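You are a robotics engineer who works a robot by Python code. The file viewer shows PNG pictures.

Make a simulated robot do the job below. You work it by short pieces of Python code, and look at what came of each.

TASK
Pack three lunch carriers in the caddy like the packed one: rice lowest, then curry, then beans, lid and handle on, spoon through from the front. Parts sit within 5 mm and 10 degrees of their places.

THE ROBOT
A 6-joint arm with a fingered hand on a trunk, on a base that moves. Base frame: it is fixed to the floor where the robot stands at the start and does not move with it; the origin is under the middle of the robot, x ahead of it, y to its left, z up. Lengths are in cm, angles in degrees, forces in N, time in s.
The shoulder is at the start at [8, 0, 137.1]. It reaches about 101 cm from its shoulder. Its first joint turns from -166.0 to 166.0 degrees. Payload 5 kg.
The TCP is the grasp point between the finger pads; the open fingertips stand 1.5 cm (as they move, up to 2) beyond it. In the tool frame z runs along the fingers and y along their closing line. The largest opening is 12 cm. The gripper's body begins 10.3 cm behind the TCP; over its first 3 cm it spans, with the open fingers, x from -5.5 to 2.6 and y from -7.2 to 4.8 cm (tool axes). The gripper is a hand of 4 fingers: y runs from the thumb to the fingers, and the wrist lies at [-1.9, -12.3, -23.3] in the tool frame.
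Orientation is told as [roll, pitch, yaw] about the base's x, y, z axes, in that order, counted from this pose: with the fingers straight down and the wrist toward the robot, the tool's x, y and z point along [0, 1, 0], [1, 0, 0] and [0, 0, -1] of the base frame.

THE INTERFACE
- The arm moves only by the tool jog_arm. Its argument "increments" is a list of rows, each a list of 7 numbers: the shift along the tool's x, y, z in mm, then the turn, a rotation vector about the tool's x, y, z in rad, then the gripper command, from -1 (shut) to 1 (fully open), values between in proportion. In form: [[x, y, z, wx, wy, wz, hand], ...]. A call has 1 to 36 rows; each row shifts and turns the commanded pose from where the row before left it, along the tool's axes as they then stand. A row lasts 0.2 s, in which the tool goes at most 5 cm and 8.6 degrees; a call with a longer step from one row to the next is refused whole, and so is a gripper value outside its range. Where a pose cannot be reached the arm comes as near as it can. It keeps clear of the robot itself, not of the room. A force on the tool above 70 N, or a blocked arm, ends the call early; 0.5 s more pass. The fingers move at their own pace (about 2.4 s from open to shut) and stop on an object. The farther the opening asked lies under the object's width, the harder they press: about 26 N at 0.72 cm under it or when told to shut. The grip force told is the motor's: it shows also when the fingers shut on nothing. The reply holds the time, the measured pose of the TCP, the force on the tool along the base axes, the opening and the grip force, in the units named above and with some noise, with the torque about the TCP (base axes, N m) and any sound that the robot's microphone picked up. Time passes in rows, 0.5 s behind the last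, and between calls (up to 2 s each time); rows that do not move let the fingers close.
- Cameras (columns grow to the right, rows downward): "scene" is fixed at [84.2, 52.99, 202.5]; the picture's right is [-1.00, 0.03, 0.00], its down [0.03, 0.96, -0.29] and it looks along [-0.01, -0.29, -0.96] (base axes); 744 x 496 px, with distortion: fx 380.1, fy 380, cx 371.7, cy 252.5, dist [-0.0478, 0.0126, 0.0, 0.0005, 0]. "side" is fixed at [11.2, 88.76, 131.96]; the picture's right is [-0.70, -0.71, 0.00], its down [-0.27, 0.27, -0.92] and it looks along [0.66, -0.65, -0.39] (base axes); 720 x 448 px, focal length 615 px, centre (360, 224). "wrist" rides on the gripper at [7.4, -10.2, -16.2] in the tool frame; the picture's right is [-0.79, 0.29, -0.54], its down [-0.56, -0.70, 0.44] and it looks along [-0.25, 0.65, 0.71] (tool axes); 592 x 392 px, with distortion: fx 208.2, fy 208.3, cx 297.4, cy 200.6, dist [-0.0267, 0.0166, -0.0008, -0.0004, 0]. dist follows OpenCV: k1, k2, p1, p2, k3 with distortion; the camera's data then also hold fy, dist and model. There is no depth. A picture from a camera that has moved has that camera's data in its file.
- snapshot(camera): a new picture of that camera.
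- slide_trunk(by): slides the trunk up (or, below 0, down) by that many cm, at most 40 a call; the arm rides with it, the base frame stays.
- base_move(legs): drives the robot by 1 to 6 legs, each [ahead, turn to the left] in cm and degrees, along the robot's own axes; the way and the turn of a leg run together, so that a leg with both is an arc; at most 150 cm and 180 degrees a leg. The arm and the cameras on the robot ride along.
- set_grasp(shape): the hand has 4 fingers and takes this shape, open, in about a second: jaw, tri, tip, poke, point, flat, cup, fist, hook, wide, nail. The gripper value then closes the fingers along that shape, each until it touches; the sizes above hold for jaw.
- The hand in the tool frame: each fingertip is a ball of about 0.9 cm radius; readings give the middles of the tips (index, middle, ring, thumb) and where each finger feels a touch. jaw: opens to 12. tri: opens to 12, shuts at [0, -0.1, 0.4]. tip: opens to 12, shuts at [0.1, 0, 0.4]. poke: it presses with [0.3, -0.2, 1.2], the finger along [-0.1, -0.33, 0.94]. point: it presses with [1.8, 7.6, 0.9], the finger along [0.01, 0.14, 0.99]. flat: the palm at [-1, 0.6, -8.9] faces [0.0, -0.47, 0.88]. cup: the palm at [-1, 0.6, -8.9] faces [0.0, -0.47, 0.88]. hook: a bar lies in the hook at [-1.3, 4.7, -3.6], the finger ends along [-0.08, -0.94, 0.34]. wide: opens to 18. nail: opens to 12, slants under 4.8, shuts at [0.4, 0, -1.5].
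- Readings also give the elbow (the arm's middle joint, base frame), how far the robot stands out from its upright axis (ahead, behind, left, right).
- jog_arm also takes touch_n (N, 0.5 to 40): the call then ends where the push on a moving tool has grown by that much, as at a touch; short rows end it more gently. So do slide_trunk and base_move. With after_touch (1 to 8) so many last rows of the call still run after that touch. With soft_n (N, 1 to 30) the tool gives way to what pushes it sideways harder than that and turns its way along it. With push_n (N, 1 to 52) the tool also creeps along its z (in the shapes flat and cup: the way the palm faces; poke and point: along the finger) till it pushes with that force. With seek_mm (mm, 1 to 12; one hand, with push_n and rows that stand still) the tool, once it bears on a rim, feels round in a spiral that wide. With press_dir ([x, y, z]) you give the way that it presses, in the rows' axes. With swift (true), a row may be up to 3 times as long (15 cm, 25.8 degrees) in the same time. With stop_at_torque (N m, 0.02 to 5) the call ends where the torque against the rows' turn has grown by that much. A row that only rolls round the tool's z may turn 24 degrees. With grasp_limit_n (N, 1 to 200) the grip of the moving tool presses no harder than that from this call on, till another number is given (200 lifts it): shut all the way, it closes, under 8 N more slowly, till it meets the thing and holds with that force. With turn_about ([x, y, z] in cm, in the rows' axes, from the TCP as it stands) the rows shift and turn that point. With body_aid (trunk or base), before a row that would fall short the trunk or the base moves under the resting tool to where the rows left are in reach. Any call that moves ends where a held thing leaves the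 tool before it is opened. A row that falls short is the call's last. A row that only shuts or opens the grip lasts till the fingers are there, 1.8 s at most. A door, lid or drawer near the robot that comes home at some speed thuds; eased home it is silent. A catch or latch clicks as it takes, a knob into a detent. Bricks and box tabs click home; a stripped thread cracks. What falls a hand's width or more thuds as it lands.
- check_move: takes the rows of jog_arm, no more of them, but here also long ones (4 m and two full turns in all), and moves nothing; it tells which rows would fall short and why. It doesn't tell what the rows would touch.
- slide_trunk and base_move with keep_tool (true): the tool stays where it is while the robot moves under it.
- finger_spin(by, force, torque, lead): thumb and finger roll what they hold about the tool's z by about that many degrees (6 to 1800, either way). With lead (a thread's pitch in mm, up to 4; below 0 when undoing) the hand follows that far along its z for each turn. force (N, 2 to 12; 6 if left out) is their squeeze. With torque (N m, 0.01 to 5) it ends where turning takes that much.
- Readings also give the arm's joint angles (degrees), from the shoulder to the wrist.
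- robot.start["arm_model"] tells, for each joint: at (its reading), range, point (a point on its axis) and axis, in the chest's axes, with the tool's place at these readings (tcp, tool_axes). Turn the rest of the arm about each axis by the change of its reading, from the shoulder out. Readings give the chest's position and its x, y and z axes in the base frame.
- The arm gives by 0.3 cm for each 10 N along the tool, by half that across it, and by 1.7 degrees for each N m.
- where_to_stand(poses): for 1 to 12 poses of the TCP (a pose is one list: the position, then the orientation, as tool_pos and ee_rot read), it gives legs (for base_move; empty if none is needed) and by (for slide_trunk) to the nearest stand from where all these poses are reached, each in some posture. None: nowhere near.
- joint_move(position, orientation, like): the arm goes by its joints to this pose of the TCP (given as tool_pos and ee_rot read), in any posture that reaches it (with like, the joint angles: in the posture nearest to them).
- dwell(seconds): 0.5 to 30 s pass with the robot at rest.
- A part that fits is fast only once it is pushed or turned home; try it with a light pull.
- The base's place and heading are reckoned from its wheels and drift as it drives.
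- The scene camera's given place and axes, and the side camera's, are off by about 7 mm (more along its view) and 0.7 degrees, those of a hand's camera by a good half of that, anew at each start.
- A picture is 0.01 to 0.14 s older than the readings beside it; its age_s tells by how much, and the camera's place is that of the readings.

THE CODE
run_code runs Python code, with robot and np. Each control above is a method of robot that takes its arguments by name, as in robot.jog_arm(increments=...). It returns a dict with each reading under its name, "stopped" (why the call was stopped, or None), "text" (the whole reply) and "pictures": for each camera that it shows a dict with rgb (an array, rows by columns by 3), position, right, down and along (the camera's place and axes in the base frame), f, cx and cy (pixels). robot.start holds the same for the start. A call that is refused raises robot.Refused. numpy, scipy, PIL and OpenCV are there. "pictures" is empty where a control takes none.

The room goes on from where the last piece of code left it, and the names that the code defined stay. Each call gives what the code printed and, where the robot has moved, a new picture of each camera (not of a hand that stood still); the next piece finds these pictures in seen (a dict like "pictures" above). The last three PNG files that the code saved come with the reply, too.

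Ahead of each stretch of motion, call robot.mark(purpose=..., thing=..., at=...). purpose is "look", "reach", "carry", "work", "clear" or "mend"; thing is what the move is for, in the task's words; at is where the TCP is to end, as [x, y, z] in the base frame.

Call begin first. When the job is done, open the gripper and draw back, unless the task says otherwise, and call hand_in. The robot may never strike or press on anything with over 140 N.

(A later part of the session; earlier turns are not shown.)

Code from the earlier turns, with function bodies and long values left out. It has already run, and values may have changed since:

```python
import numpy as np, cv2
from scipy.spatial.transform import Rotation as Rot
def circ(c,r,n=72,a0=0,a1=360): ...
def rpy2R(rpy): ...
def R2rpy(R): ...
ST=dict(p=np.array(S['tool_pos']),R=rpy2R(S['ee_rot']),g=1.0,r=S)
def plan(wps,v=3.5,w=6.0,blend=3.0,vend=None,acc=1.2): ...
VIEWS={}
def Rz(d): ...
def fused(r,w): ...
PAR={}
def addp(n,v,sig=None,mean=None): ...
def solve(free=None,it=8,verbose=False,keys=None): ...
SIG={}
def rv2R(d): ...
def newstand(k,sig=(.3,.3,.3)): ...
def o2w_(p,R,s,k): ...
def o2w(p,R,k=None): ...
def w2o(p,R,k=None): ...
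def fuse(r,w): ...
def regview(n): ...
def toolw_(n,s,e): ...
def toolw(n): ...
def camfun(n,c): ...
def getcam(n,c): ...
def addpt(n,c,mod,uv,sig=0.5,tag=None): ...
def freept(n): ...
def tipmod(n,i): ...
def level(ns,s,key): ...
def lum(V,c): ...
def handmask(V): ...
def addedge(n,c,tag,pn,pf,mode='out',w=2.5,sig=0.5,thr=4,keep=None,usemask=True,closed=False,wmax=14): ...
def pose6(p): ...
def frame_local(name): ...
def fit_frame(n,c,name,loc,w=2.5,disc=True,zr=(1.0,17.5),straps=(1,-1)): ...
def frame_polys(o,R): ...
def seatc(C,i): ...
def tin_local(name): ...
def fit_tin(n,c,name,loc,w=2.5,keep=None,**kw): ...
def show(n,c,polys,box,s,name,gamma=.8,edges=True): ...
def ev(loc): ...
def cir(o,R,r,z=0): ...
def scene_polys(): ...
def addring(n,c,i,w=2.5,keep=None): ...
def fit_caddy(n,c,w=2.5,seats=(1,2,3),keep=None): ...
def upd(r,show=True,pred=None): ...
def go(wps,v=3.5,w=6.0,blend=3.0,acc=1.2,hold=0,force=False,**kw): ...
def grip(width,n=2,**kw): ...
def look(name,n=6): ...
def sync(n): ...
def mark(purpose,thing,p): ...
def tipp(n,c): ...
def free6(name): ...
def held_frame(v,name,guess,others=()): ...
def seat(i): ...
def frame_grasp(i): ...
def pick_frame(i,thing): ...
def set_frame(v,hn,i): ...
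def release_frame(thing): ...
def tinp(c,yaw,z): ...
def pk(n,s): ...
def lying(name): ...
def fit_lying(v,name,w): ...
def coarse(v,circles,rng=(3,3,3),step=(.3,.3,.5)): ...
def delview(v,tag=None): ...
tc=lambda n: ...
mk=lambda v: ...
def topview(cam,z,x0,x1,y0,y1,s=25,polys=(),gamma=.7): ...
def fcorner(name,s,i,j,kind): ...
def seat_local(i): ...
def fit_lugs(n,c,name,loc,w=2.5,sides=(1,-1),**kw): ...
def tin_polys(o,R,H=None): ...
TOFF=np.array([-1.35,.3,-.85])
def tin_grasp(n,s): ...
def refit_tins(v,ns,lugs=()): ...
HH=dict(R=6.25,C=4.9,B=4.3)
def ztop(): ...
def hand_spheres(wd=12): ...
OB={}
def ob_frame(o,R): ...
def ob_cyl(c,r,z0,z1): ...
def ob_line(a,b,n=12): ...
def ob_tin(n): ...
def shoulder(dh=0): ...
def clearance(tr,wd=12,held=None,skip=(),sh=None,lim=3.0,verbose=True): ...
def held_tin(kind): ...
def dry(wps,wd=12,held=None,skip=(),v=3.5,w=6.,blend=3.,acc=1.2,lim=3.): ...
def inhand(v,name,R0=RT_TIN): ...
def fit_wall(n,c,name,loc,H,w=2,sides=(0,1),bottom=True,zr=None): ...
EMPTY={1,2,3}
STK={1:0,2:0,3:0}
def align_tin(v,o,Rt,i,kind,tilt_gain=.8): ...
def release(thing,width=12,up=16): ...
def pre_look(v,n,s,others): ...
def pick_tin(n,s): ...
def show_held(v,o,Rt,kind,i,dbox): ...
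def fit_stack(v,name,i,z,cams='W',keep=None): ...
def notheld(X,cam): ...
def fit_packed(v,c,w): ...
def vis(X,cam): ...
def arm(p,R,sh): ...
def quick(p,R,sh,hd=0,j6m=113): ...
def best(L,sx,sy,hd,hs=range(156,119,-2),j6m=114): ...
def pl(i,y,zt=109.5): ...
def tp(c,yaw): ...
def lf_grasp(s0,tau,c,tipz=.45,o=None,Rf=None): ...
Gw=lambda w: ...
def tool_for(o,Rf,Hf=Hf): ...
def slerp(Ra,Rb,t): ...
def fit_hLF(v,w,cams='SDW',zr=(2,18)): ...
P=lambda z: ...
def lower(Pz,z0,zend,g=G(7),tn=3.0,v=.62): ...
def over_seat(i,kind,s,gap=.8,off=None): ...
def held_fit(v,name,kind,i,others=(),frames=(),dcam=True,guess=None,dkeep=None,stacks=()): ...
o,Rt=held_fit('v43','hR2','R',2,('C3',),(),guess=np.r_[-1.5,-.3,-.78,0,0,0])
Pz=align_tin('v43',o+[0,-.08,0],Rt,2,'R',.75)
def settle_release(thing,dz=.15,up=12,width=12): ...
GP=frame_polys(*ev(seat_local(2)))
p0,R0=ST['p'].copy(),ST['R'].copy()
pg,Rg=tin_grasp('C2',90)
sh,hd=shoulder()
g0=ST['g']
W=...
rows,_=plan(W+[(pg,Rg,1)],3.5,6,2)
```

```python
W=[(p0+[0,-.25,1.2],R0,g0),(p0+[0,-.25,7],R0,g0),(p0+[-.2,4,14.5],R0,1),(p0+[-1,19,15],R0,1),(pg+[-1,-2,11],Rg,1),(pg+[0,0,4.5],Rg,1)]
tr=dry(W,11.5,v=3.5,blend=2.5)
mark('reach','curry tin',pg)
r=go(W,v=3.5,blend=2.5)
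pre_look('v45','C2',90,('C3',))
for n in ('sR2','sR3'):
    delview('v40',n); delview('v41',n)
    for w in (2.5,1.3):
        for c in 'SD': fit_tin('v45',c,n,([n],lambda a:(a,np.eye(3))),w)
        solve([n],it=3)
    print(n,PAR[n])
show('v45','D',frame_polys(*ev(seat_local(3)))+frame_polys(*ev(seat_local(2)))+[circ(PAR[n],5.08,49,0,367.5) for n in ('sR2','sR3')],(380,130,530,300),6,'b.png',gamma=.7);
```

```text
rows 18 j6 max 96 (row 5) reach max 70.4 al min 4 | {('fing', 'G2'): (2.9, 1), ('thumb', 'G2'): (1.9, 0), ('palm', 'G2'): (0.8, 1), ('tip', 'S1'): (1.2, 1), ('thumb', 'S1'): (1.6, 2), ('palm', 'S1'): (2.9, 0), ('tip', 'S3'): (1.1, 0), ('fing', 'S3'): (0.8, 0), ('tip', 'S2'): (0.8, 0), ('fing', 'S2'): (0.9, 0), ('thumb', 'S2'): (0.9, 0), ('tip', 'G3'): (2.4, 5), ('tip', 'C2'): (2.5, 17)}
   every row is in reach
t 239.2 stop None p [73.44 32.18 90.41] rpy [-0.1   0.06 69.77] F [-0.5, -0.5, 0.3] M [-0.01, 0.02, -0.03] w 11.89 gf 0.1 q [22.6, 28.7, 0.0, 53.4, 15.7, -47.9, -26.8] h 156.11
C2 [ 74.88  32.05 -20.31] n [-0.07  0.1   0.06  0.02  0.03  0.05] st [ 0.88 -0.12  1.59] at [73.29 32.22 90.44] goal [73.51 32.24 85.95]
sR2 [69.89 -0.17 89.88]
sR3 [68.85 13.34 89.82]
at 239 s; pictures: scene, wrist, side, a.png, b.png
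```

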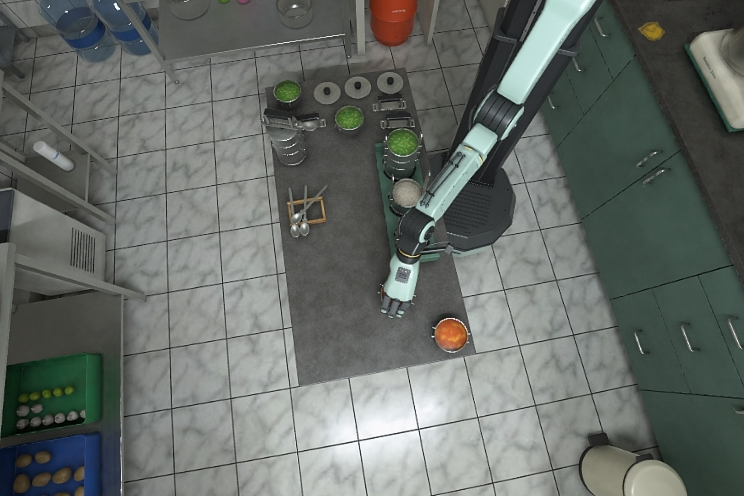

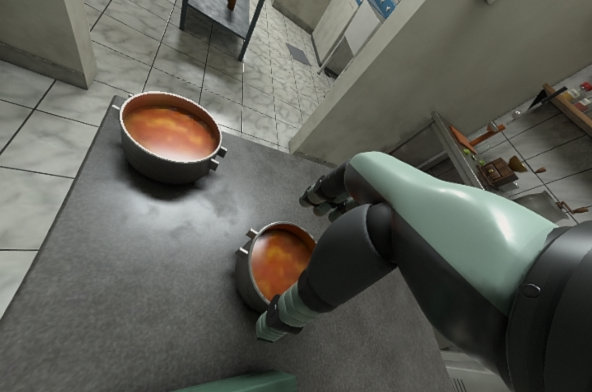

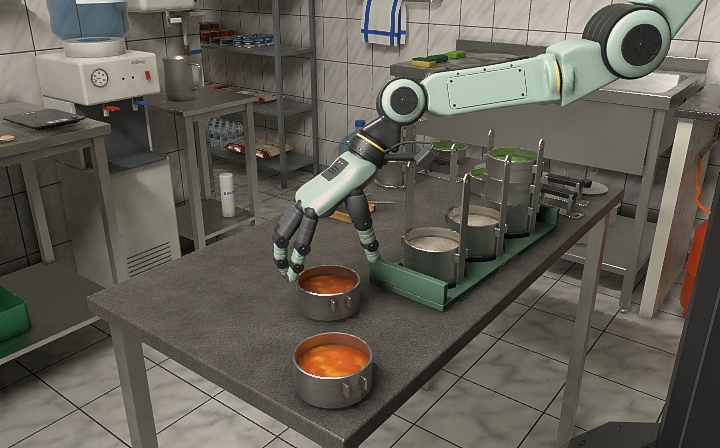

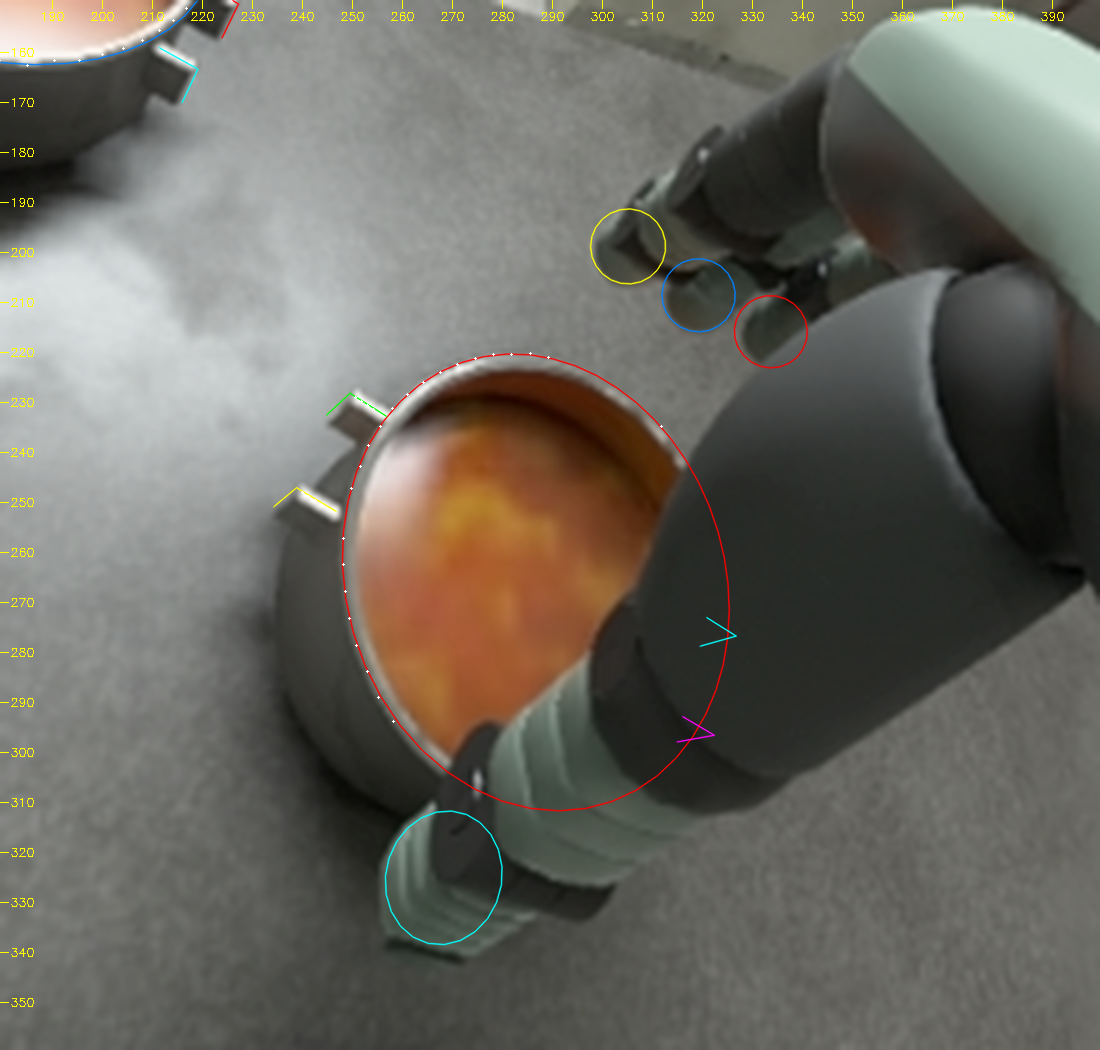

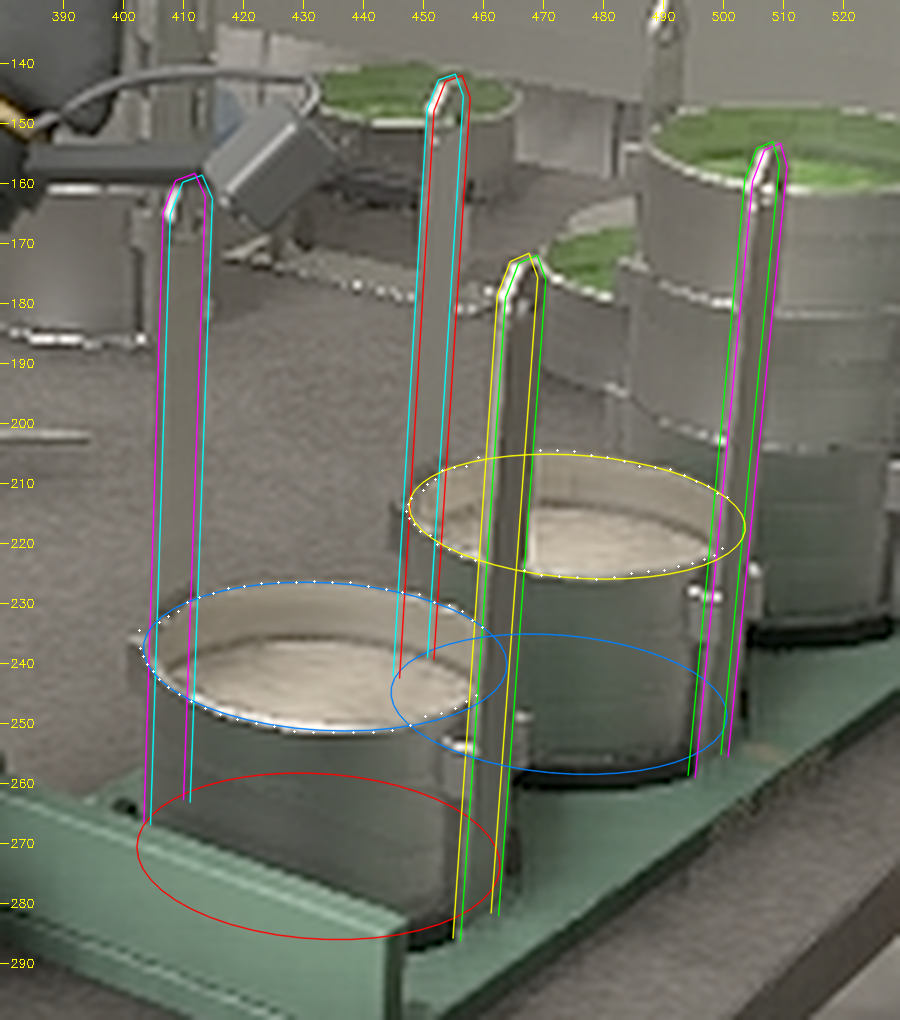

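```python
pg,Rg=tin_grasp('C2',90); out=clearance([(pg+[0,0,z],Rg) for z in (0,2,4)],12,None,('C2',),lim=4)
assert min([v[0] for v in out.values()]+[9])>1
def pick_tin(n,s):
    p,R=tin_grasp(n,s)
    r=go([(p+[0,0,3],R,1),(p,R,1)],v=1.0,blend=.5,touch_n=3)
    assert r['stopped'] is None
    r=grip(7,4,grasp_limit_n=26)
    if r['gripper_force']<20: r=grip(7,3,grasp_limit_n=26)
    assert r['gripper_force']>15 and 'touch: [[' in r['text']; OB.pop(n)
pick_tin('C2',90)
ps,Rs=over_seat(2,'C',90,off=[-1.5,-.05,-.78]); p0=ST['p'].copy(); print(ps)
W=[(p0+[0,0,5],None,None),(p0+[-2,-2,15],slerp(ST['R'],Rs,.4),None),([69,23,109.2],slerp(ST['R'],Rs,.8),None),(ps+[0,9,1.6],Rs,None),(ps+[0,0,1.0],Rs,None),(ps,Rs,None)]
tr=dry(W,10,held_tin('C'),v=3,acc=.5,blend=2.5)
```

```text
rows 3 j6 max 47 (row 2) reach max 73.2 al min 35 | {('tip', 'walls'): (3.3, 0), ('thumb', 'walls'): (3.8, 0), ('wrist', 'G3'): (3.0, 0), ('tip', 'table'): (2.7, 0)}
t 241.4 stop None p [73.51 32.28 85.82] rpy [-0.05  0.08 69.56] F [-0.1, 0.6, 0.4] M [0.02, -0.03, -0.03] w 11.89 gf 0.0 q [22.6, 33.1, 0.0, 37.4, 19.2, -36.8, -31.3] h 156.11
t 243.2 stop None p [73.54 32.3  85.82] rpy [-0.07  0.16 69.47] F [0.6, -0.9, 0.7] M [-0.1, 0.04, 0.02] w 9.56 gf 26.1 q [22.6, 33.3, 0.0, 37.4, 19.0, -37.0, -31.1] h 156.11
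    mean force: [-0.22, -0.32, 0.06] | touch: [[0.67, 4.92, 0.67], [-1.29, 5.17, 0.45], [-3.38, 4.71, 0.05], [0.02, -4.54, 0.51]]
   tips [[0.75, 5.38, 0.6], [-1.34, 5.75, 0.47], [-3.61, 5.3, -0.12], [0.13, -5.3, 0.35]]
[ 68.44  -0.11 107.58]
rows 24 j6 max 109 (row 21) reach max 73.1 al min 10 | {('tip', 'table'): (2.8, 0), ('held', 'table'): (0.2, 0), ('held', 'G3'): (2.5, 13), ('held', 'G2'): (1.0, 23)}
   every row is in reach
at 243 s; pictures: scene, wrist, side
```

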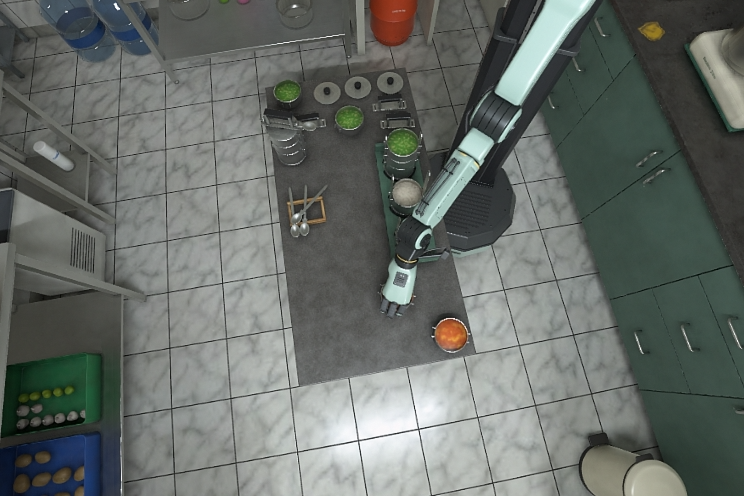

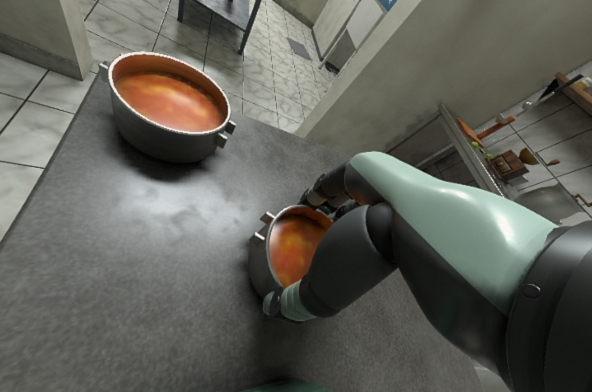

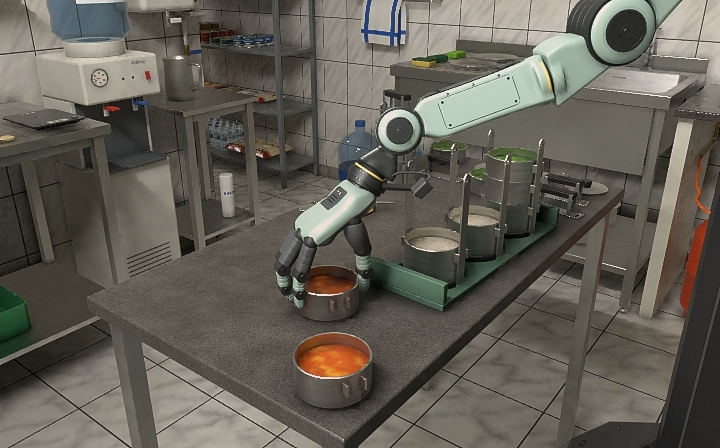

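```python
ps,Rs=over_seat(2,'C',90,off=[-1.45,.22,-.8])
W=[(p0+[0,0,5],None,None),(p0+[-2,-2,15],slerp(ST['R'],Rs,.4),None),([69,23,109.2],slerp(ST['R'],Rs,.8),None),(ps+[0,9,1.6],Rs,None),(ps+[0,0,1.0],Rs,None),(ps,Rs,None)]
mark('carry','curry tin',np.r_[ps[:2],93.7])
r=go(W,v=3,acc=.5,hold=2,blend=2.5)
look('v46')
o,Rt=held_fit('v46','hC2','C',2,('C3',),(),guess=np.r_[-1.45,.22,-.85,0,0,0],stacks=('sR2',))
show_held('v46',o,Rt,'C',2,(425,80,535,185))
```

```text
t 248.4 stop None p [ 68.56  -0.4  107.51] rpy [ 0.12 -0.11 93.23] F [0.7, -0.1, -3.6] M [-0.02, 0.03, 0.01] w 9.24 gf 25.8 q [56.8, 4.6, 0.0, 117.8, 38.5, -108.5, -60.1] h 156.11
    mean force: [-0.38, -0.07, -2.76] | touch: [[0.56, 4.77, 0.63], [-1.32, 5.19, 0.51], [-3.44, 4.63, 0.03], [-0.09, -4.61, 0.49]]
in hand [-1.55  0.22 -0.67 -0.22  3.25  1.17] [0.02 0.03 0.06 0.49 0.37 0.42] n [-0.03  0.03 -0.08 -0.04  0.03 -0.02] st4 [ 0.88 -0.12  1.59]
rim [ 70.13  -0.08 108.04] tilt/yaw [  -0.36   -3.54 -177.98] bottom [ 69.82  -0.06 103.15] frame [69.95 -0.08  3.3 ]
at 248 s; pictures: scene, wrist, side, a.png, b.png
```

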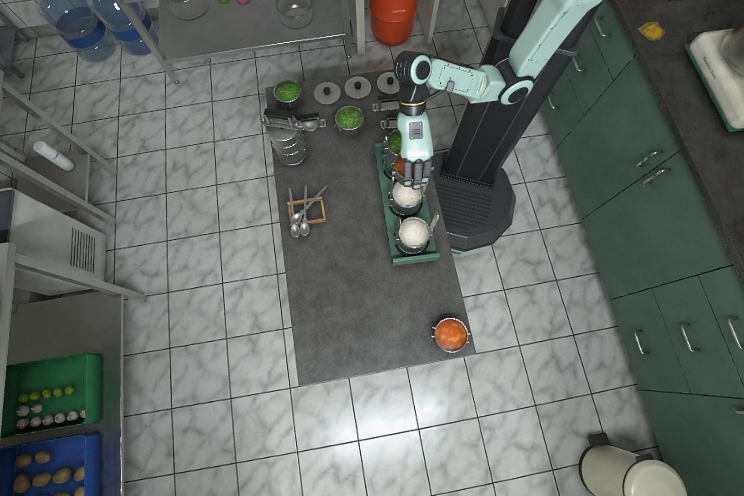

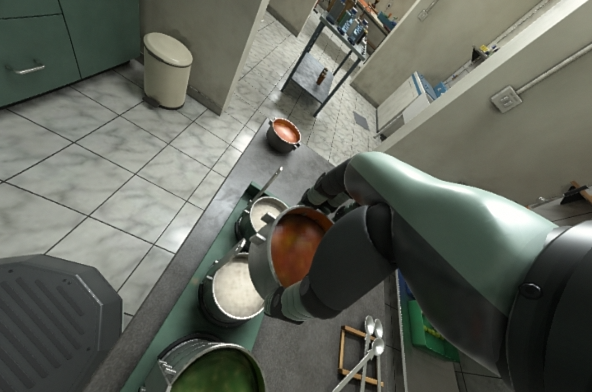

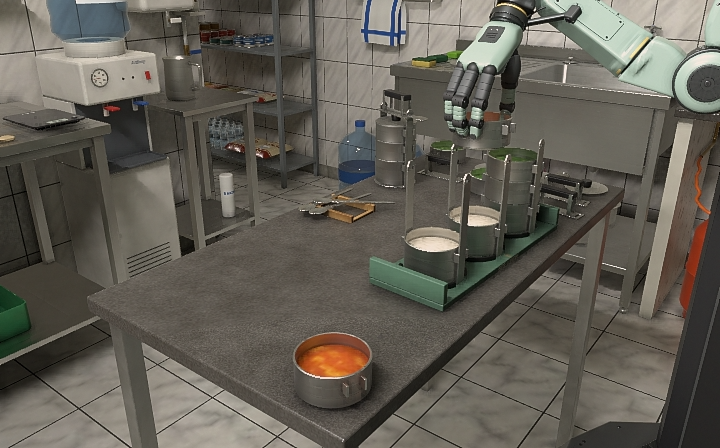

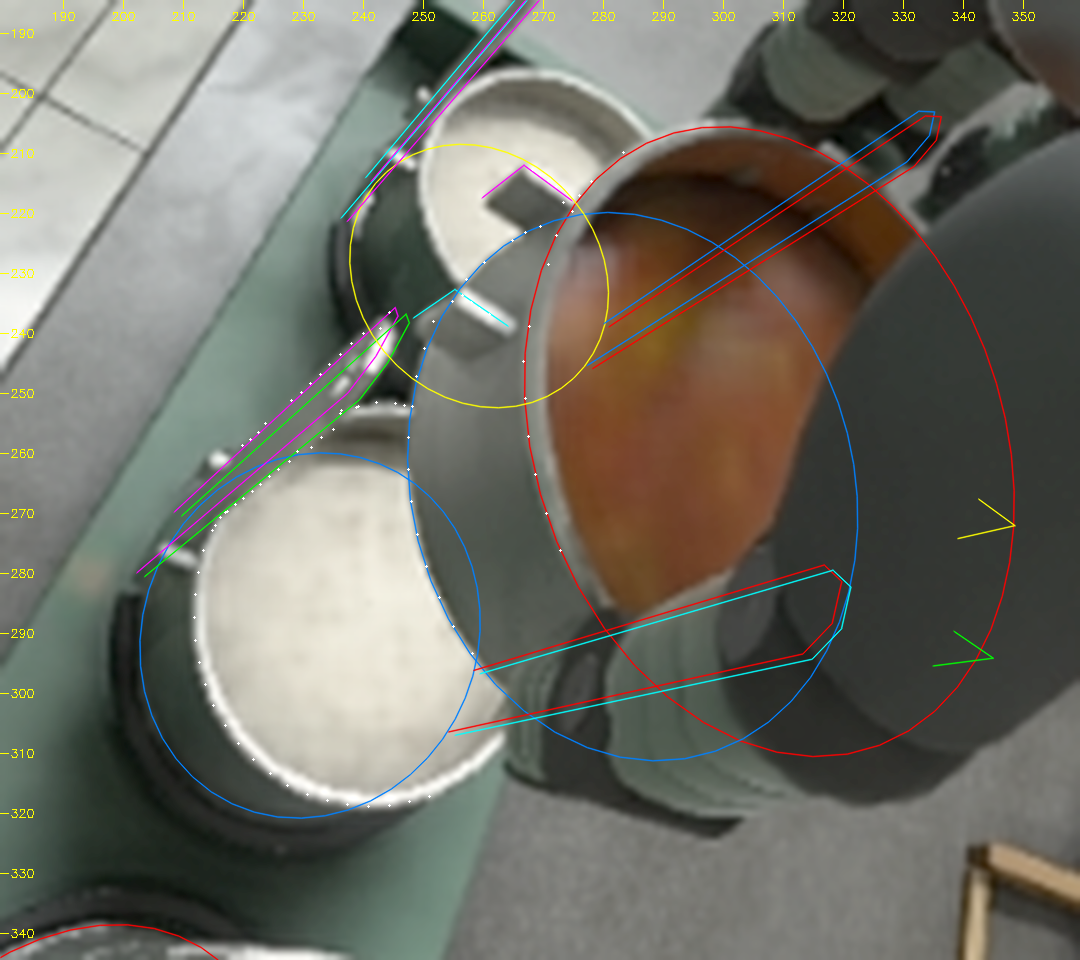

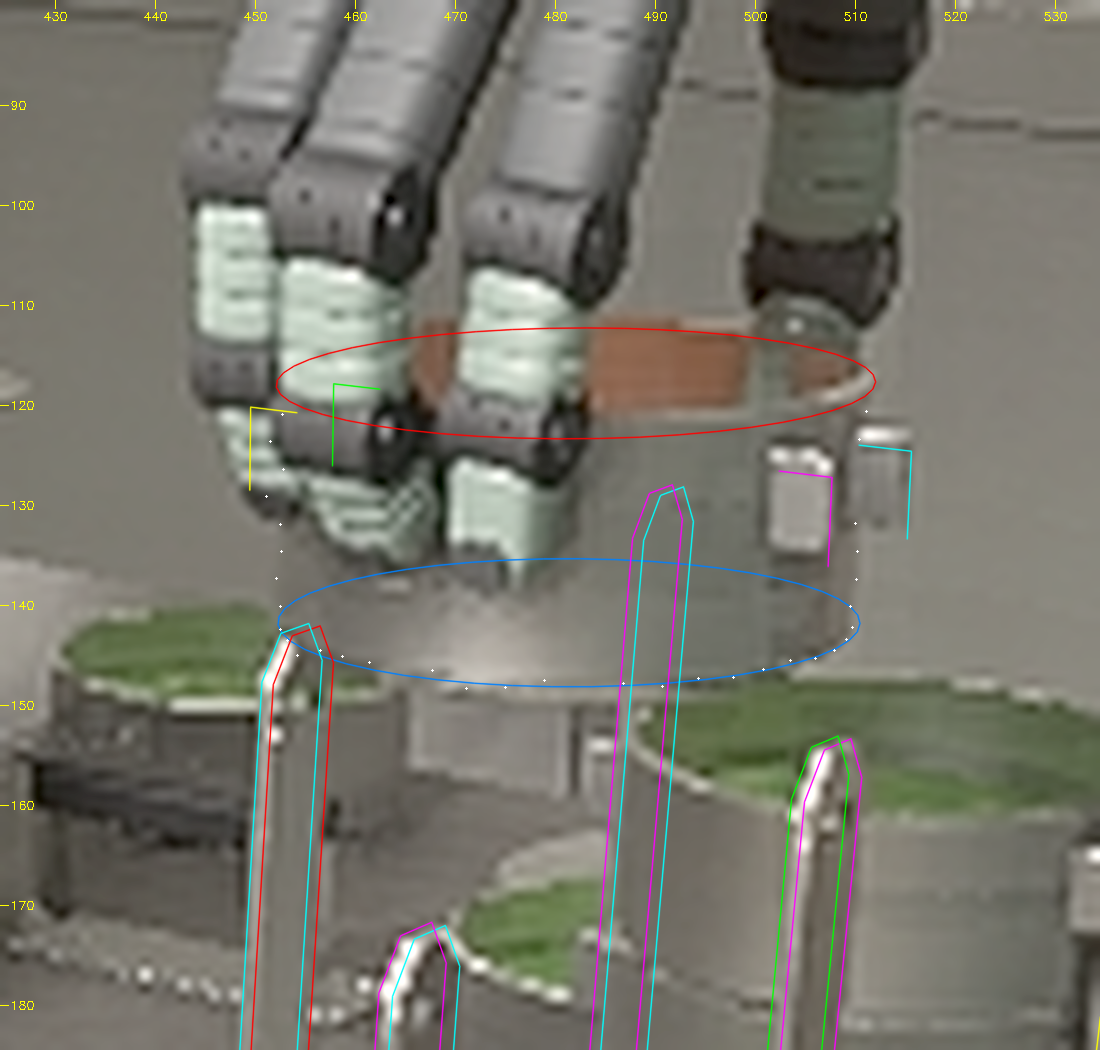

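```python
def held_fit(v,name,kind,i,others=(),frames=(),dcam=True,guess=None,stacks=(),dx=0):
    addp(name,np.r_[TOFF,0,0,0] if guess is None else guess,[.4,.4,.2,3,3,3]); loc=inhand(v,name); st=f"st{VIEWS[v]['stand']}"
    def dk(X,cam): u=cam.proj(X)[:,0]; m=(u.min()+u.max())/2; return u>m+3
    for w in (3.5,2,1.3):
        fit_tin(v,'W',name,loc,w); fit_lugs(v,'W',name,loc,w+.5,sides=(1,)); fit_wall(v,'W',name,loc,HH[kind],w)
        if dcam: fit_wall(v,'D',name,loc,HH[kind],min(w,2)); fit_tin(v,'D',name,loc,min(w,2.5),keep=dk)
        for j in (i,)+tuple(frames): fit_frame(v,'W',f'G{j}',seat_local(j),min(w,2),disc=j in EMPTY,zr=(STK[j]+1,18.5))
        for n in others: fit_tin(v,'W',n,tin_local(n),min(w,2))
        for n in stacks: fit_tin(v,'W',n,([n],lambda a:(a,np.eye(3))),min(w,2))
        solve([name,'n_'+v,st,f'G{i}'],it=3)
    o,R=ev(loc); g=PAR[f'G{i}']; e=Rot.from_matrix(R).as_euler('xyz',degrees=True)
    print('in hand',PAR[name],SIG[name],'n',PAR['n_'+v],st,PAR[st]); print('rim',o,'tilt/yaw',e,'bottom',o-R[:,2]*HH[kind],'frame',g)
    return o,R
HH['C']=5.1
o,Rt=held_fit('v46','hC2','C',2,('C3',),(),guess=np.r_[-1.5,.2,-.85,0,2,0],stacks=('sR2',))
show_held('v46',o,Rt,'C',2,(425,80,535,185))
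```

```text
in hand [-1.56  0.24 -0.74 -1.38  2.83  0.75] [0.02 0.03 0.06 0.36 0.31 0.38] n [-0.03  0.03 -0.02 -0.05  0.05 -0.03] st4 [ 0.88 -0.12  1.59]
rim [ 70.14  -0.08 108.17] tilt/yaw [  -1.52   -3.14 -177.54] bottom [ 69.85   0.05 103.07] frame [69.95 -0.08  3.31]
at 248 s; pictures: a.png, b.png
```

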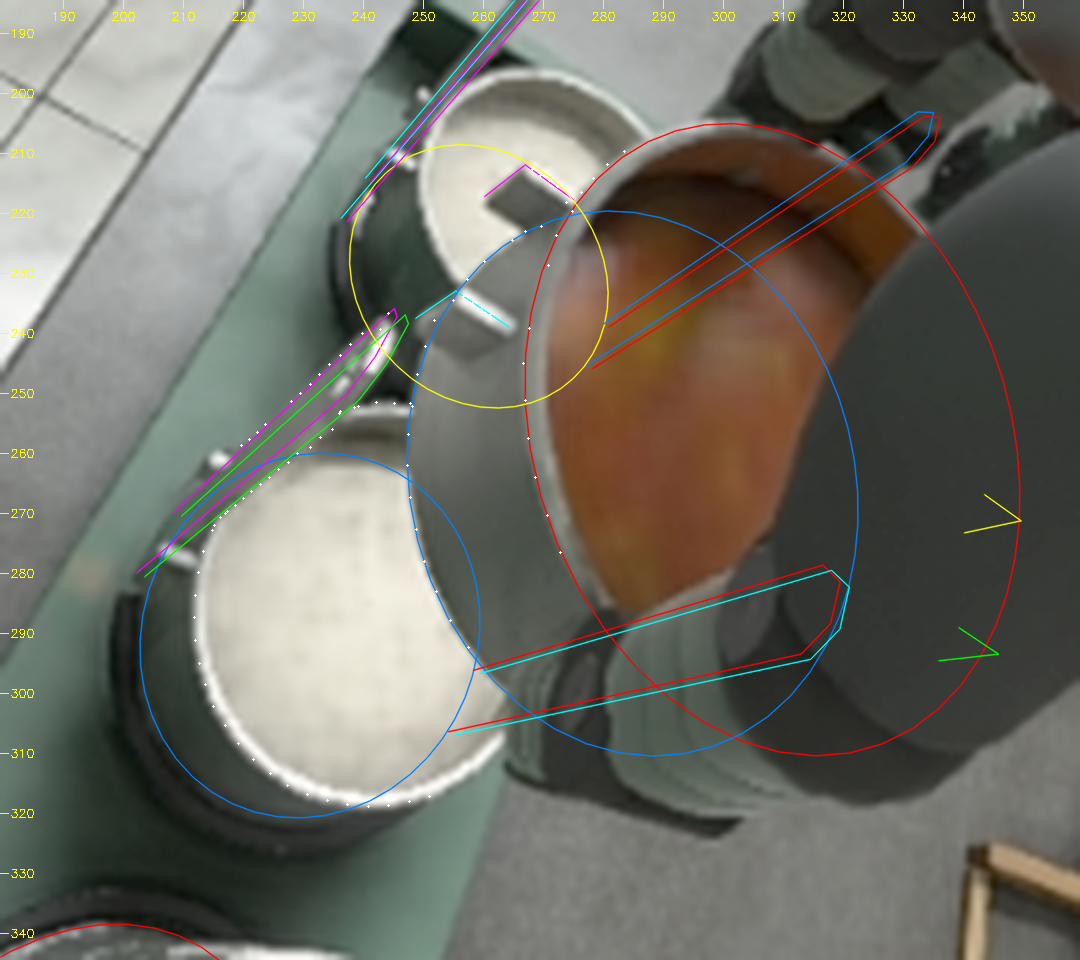

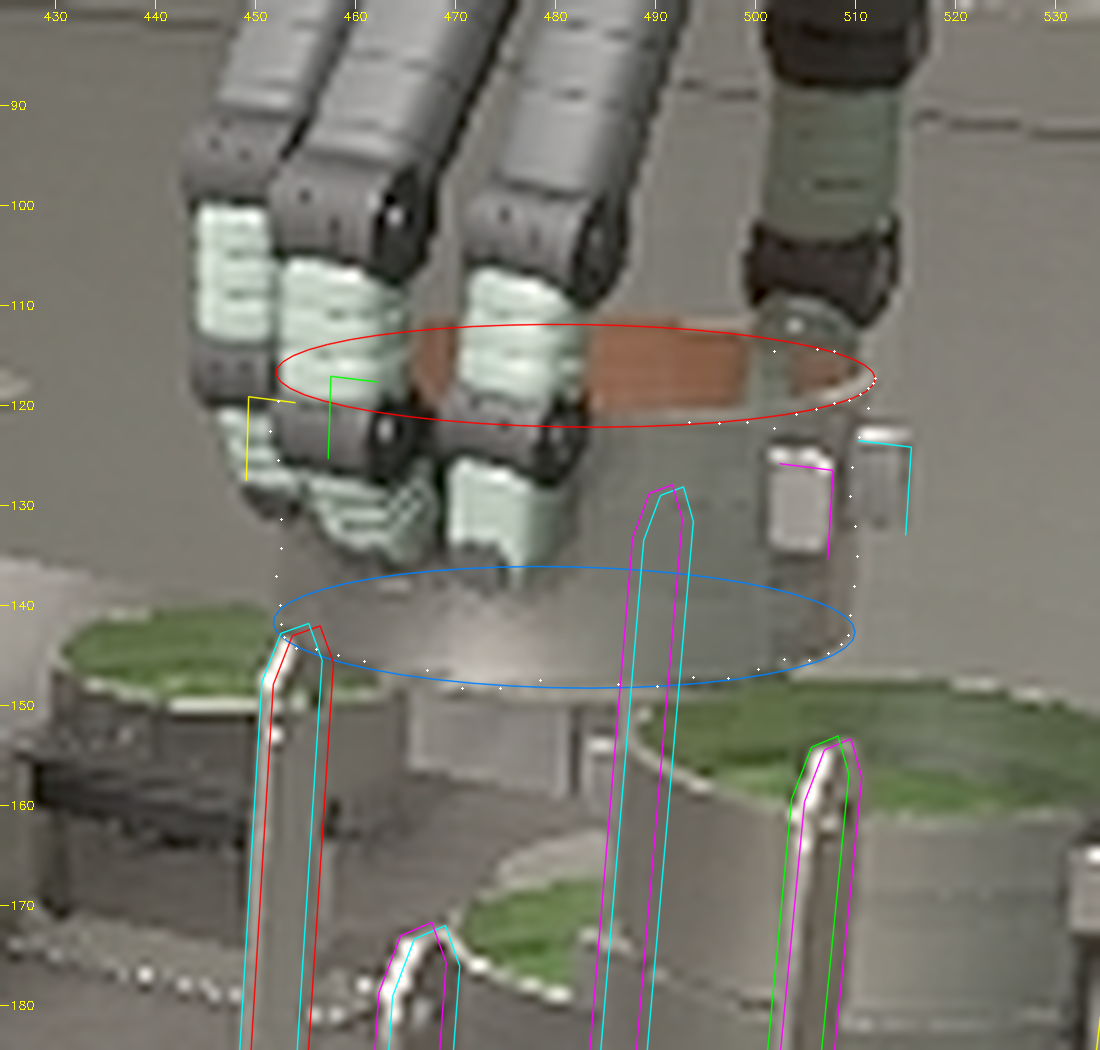

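```python
Rt2=rv2R([-.5,0,0])@Rt; print(Rot.from_matrix(Rt2).as_euler('xyz',degrees=True))
Pz=align_tin('v46',o+[0,.02,0],Rt2,2,'C',.85)
print(Pz(o[2])[0]-ST['p'],R2rpy(Pz(0)[1]))
clearance([Pz(z) for z in (94.3,96,100)],11.5,None,lim=2)
z=lower(Pz,o[2],93.75)
print(ST['r']['fingertips'])
```

```text
[  -1.02   -3.16 -177.57]
[-0.13 -0.06 -0.07] [-2.37  0.74 94.03]
rows 3 j6 max 96 (row 2) reach max 53.8 al min 4 | {('palm', 'G2'): (1.5, 0), ('tip', 'S1'): (0.9, 0), ('thumb', 'S1'): (1.4, 1)}
t 254.9 stop stopped in row 24: the force on the tool changed by as much as was asked; the commanded pose now lies on the row's line, as far along as the tool got p [68.42 -0.47 93.61] rpy [-2.71  0.83 94.04] F [-0.7, 0.2, -1.2] M [-0.05, 0.03, 0.01] w 9.27 gf 26.0 q [55.9, -1.7, 0.0, 101.5, 34.6, -88.4, -75.6] h 156.11
    touch: [[0.64, 4.77, 0.59], [-1.26, 5.23, 0.61], [-3.4, 4.71, 0.07], [-0.08, -4.6, 0.51]] | stopped in row 24: the force on the tool changed by as much as was asked; the commanded pose now lies on the row's line, as far along as the tool got
rim z 94.41739471705183
[[0.71, 5.39, 0.66], [-1.4, 5.92, 0.52], [-3.56, 5.39, 0.06], [0.02, -5.17, 0.46]]
at 255 s; pictures: scene, wrist, side
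```

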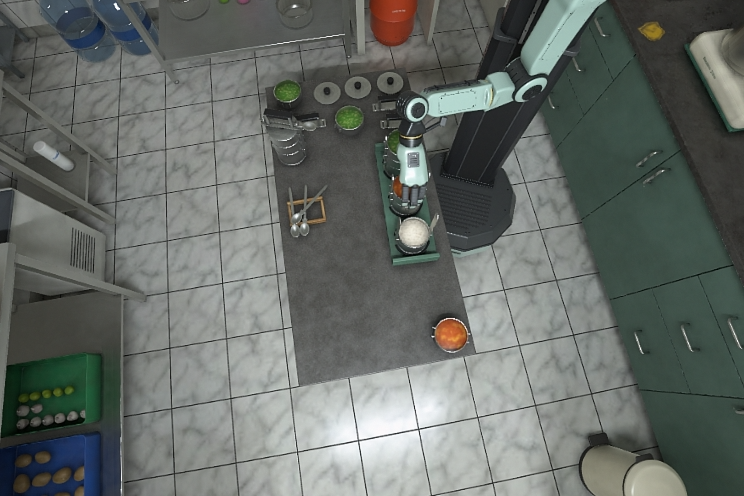

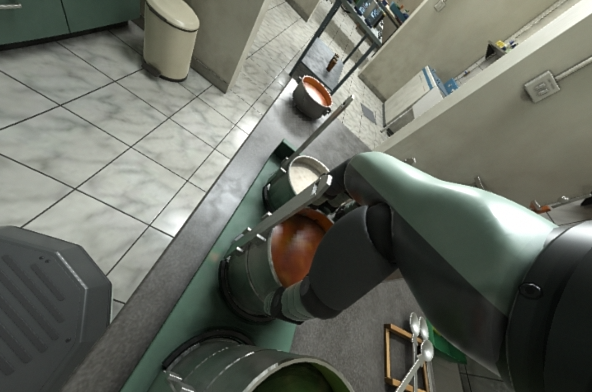

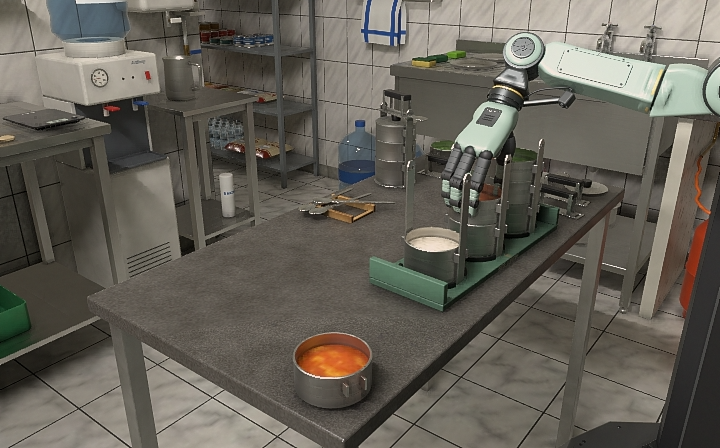

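```python
free=release('curry tin',11.7,12)
look('v47'); STK[2]=11.4
fit_stack('v47','sC2',2,94.45,'W',vis); OB['S2']=ob_cyl(PAR['G2'],5.1,83.5,94.45)
p0,R0=ST['p'].copy(),ST['R'].copy(); pg,Rg=tin_grasp('C3',90); sh,hd=shoulder(); print(pg,R2rpy(Rg))
for h in (152,150,148): print(h,quick(pg,Rg,sh*[1,1,0]+[0,0,h-.2],hd))
g0=ST['g']; dh=-7
W=[(p0+[0,0,3],R0,g0),(p0+[0,0,5],R0,g0),(p0+[-.2,4,10.5],R0,1),(p0+[-2,19,11],rpy2R([0,0,90]),1),(pg+[0,0,4.5-dh],Rg,1)]
tr=dry(W,11.7,v=3.8,blend=2.5)
clearance([(pg+[0,0,z],Rg) for z in (4.5,2,0)],12,None,('C3',),sh=sh+[0,0,dh]);
GP=frame_polys(*ev(seat_local(2)))
show('v47','W',GP+[circ(PAR['sC2'],5.08,49,0,367.5)]+tipp('v47','W'),(200,150,400,360),5,'a.png',gamma=.7);
```

```text
t 256.8 stop None p [68.45 -0.46 93.61] rpy [-2.76  0.76 93.99] F [0.6, 0.2, -0.3] M [-0.04, 0.01, -0.04] w 11.62 gf 0.0 q [56.0, -1.8, 0.0, 101.5, 34.7, -88.2, -75.7] h 156.11
    mean force: [0.0, 0.11, -0.21]
   tips [[0.75, 6.74, 0.43], [-1.41, 6.79, 0.47], [-3.61, 6.88, 0.04], [0.01, -6.82, 0.26]]
   free True
sC2 [70.02 -0.12 94.44] [0.09 0.13 0.22] frame [69.95 -0.08  3.31]
[58.1  45.16 85.95] [ 0.    0.   77.84]
152 (np.float64(37.2745336436556), np.float64(44.50102640150572), np.float64(73.68099152530961), np.float64(122.6296330815261))
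150 (np.float64(42.69475984731468), np.float64(42.31054800103097), np.float64(72.54437550589624), np.float64(119.55525827906227))
148 (np.float64(47.228467594465776), np.float64(40.96259617406333), np.float64(71.44567392731496), np.float64(116.91599309391964))
rows 19 j6 max 98 (row 4) reach max 69.8 al min 4 | {('fing', 'G2'): (2.8, 0), ('thumb', 'G2'): (2.8, 0), ('palm', 'G2'): (2.0, 0), ('tip', 'S1'): (0.8, 1), ('thumb', 'S1'): (1.3, 0), ('tip', 'S2'): (0.6, 0), ('fing', 'S2'): (0.8, 0), ('thumb', 'S2'): (1.2, 0), ('tip', 'G3'): (2.0, 9)}
   every row is in reach
rows 3 j6 max 54 (row 0) reach max 72.2 al min 40 | {('tip', 'table'): (2.7, 2)}
at 257 s; pictures: scene, wrist, side, a.png
```

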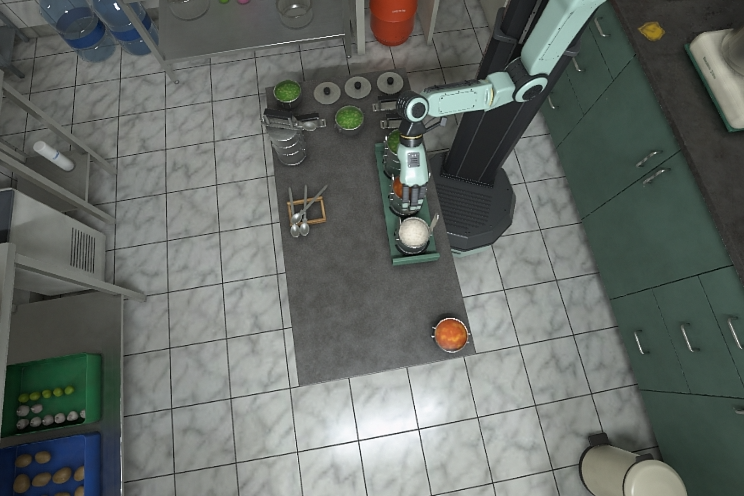

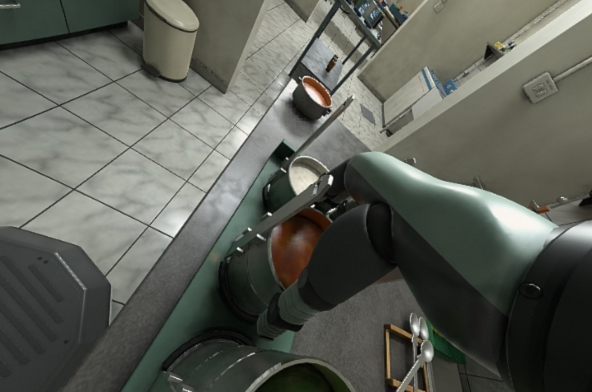

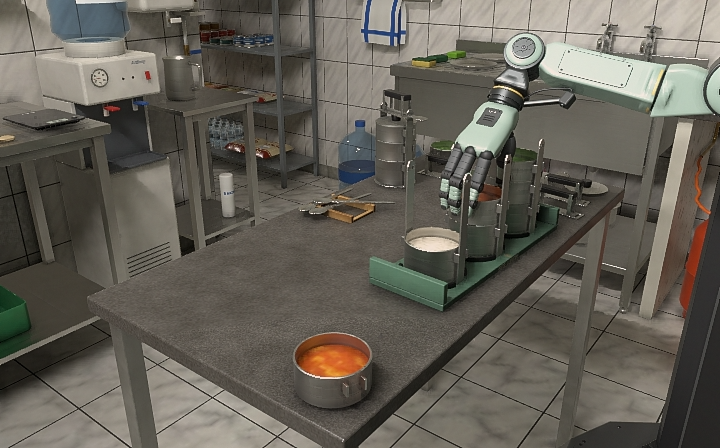

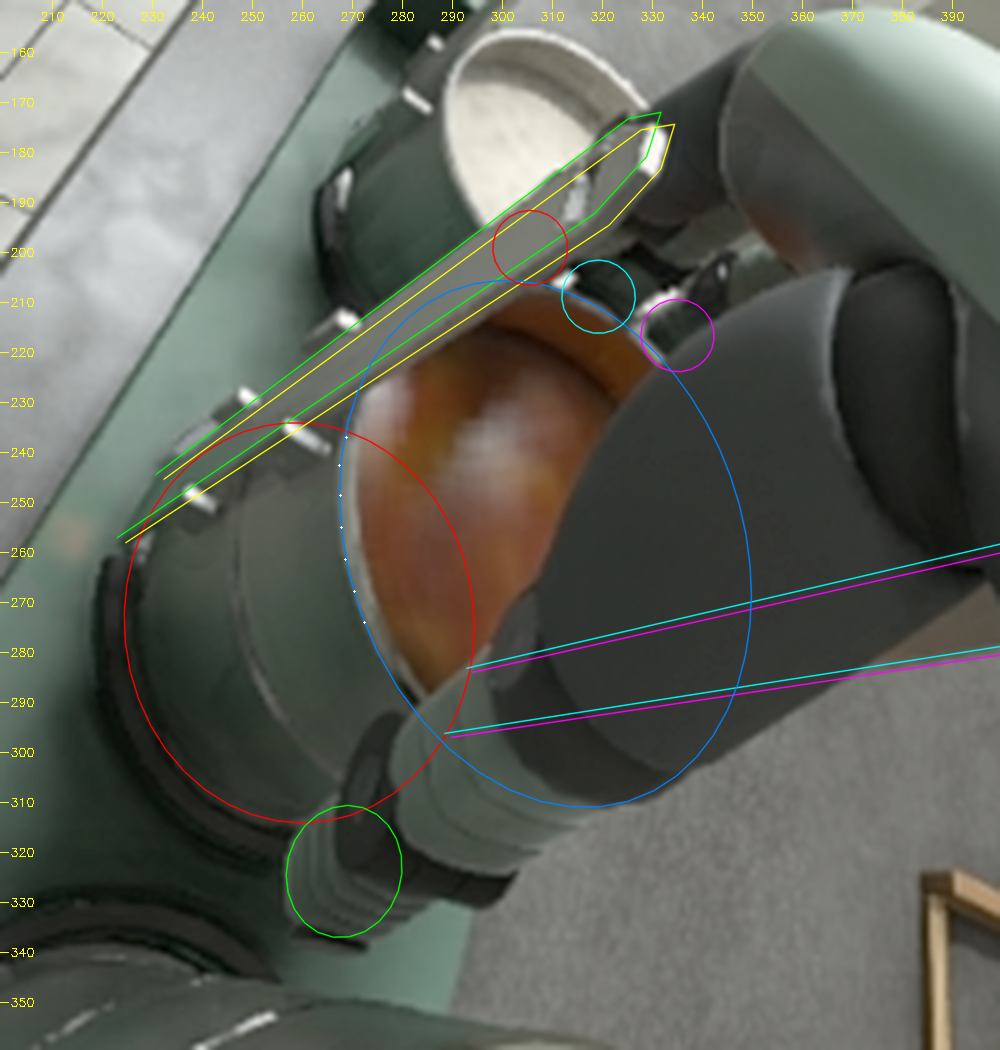

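```python
dh=-6.5
W=[(p0+[0,0,3],R0,g0),(p0+[0,0,5],R0,g0),(p0+[-.2,4,11],R0,1),(p0+[-2,22,12],rpy2R([0,0,90]),1),(pg+[0,0,4.5-dh],Rg,1)]
tr=dry(W,11.7,v=3.8,blend=2.5)
mark('reach','curry tin',pg)
r=go(W,v=3.8,blend=2.5)
pp=ST['p'].copy(); r=robot.slide_trunk(by=dh); upd(r,pred=(pp+[0,0,dh],ST['R']))
pre_look('v48','C3',90,())
for n in ('sC2',):
    for w in (2.5,1.3):
        for c in 'SD': fit_tin('v48',c,n,([n],lambda a:(a,np.eye(3))),w)
        solve([n],it=3)
    print(n,PAR[n])
show('v48','D',frame_polys(*ev(seat_local(3)))+frame_polys(*ev(seat_local(2)))+[circ(PAR[n],5.08,49,0,367.5) for n in ('sC2','sR3')],(380,130,530,300),6,'b.png',gamma=.7);
```

```text
rows 19 j6 max 99 (row 4) reach max 70.0 al min 4 | {('fing', 'G2'): (2.8, 0), ('thumb', 'G2'): (2.8, 0), ('palm', 'G2'): (2.0, 0), ('tip', 'S1'): (0.8, 1), ('thumb', 'S1'): (1.3, 0), ('tip', 'S2'): (0.6, 0), ('fing', 'S2'): (0.8, 0), ('thumb', 'S2'): (1.3, 0)}
   every row is in reach
t 261.0 stop None p [57.81 45.12 97.13] rpy [ 0.27 -0.14 78.34] F [0.1, -0.1, -0.2] M [-0.01, 0.01, 0.01] w 11.67 gf 0.0 q [4.7, 34.1, 0.0, 55.6, 8.0, -53.3, -12.9] h 156.11
t 262.3 stop None p [57.82 45.16 90.65] rpy [ 0.25 -0.18 78.32] F [0.0, -0.2, 0.0] M [0.02, 0.0, -0.01] w 11.67 gf 0.0 q [4.7, 34.1, 0.0, 55.6, 8.0, -53.2, -12.9] h 149.61
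C3 [ 59.49  45.17 -12.06] n [-0.03  0.04 -0.    0.    0.   -0.01] st [ 0.88 -0.12  1.59] at [57.81 45.26 90.66] goal [58.11 45.15 85.95]
sC2 [69.96 -0.11 94.5 ]
at 262 s; pictures: scene, wrist, side, a.png, b.png
```

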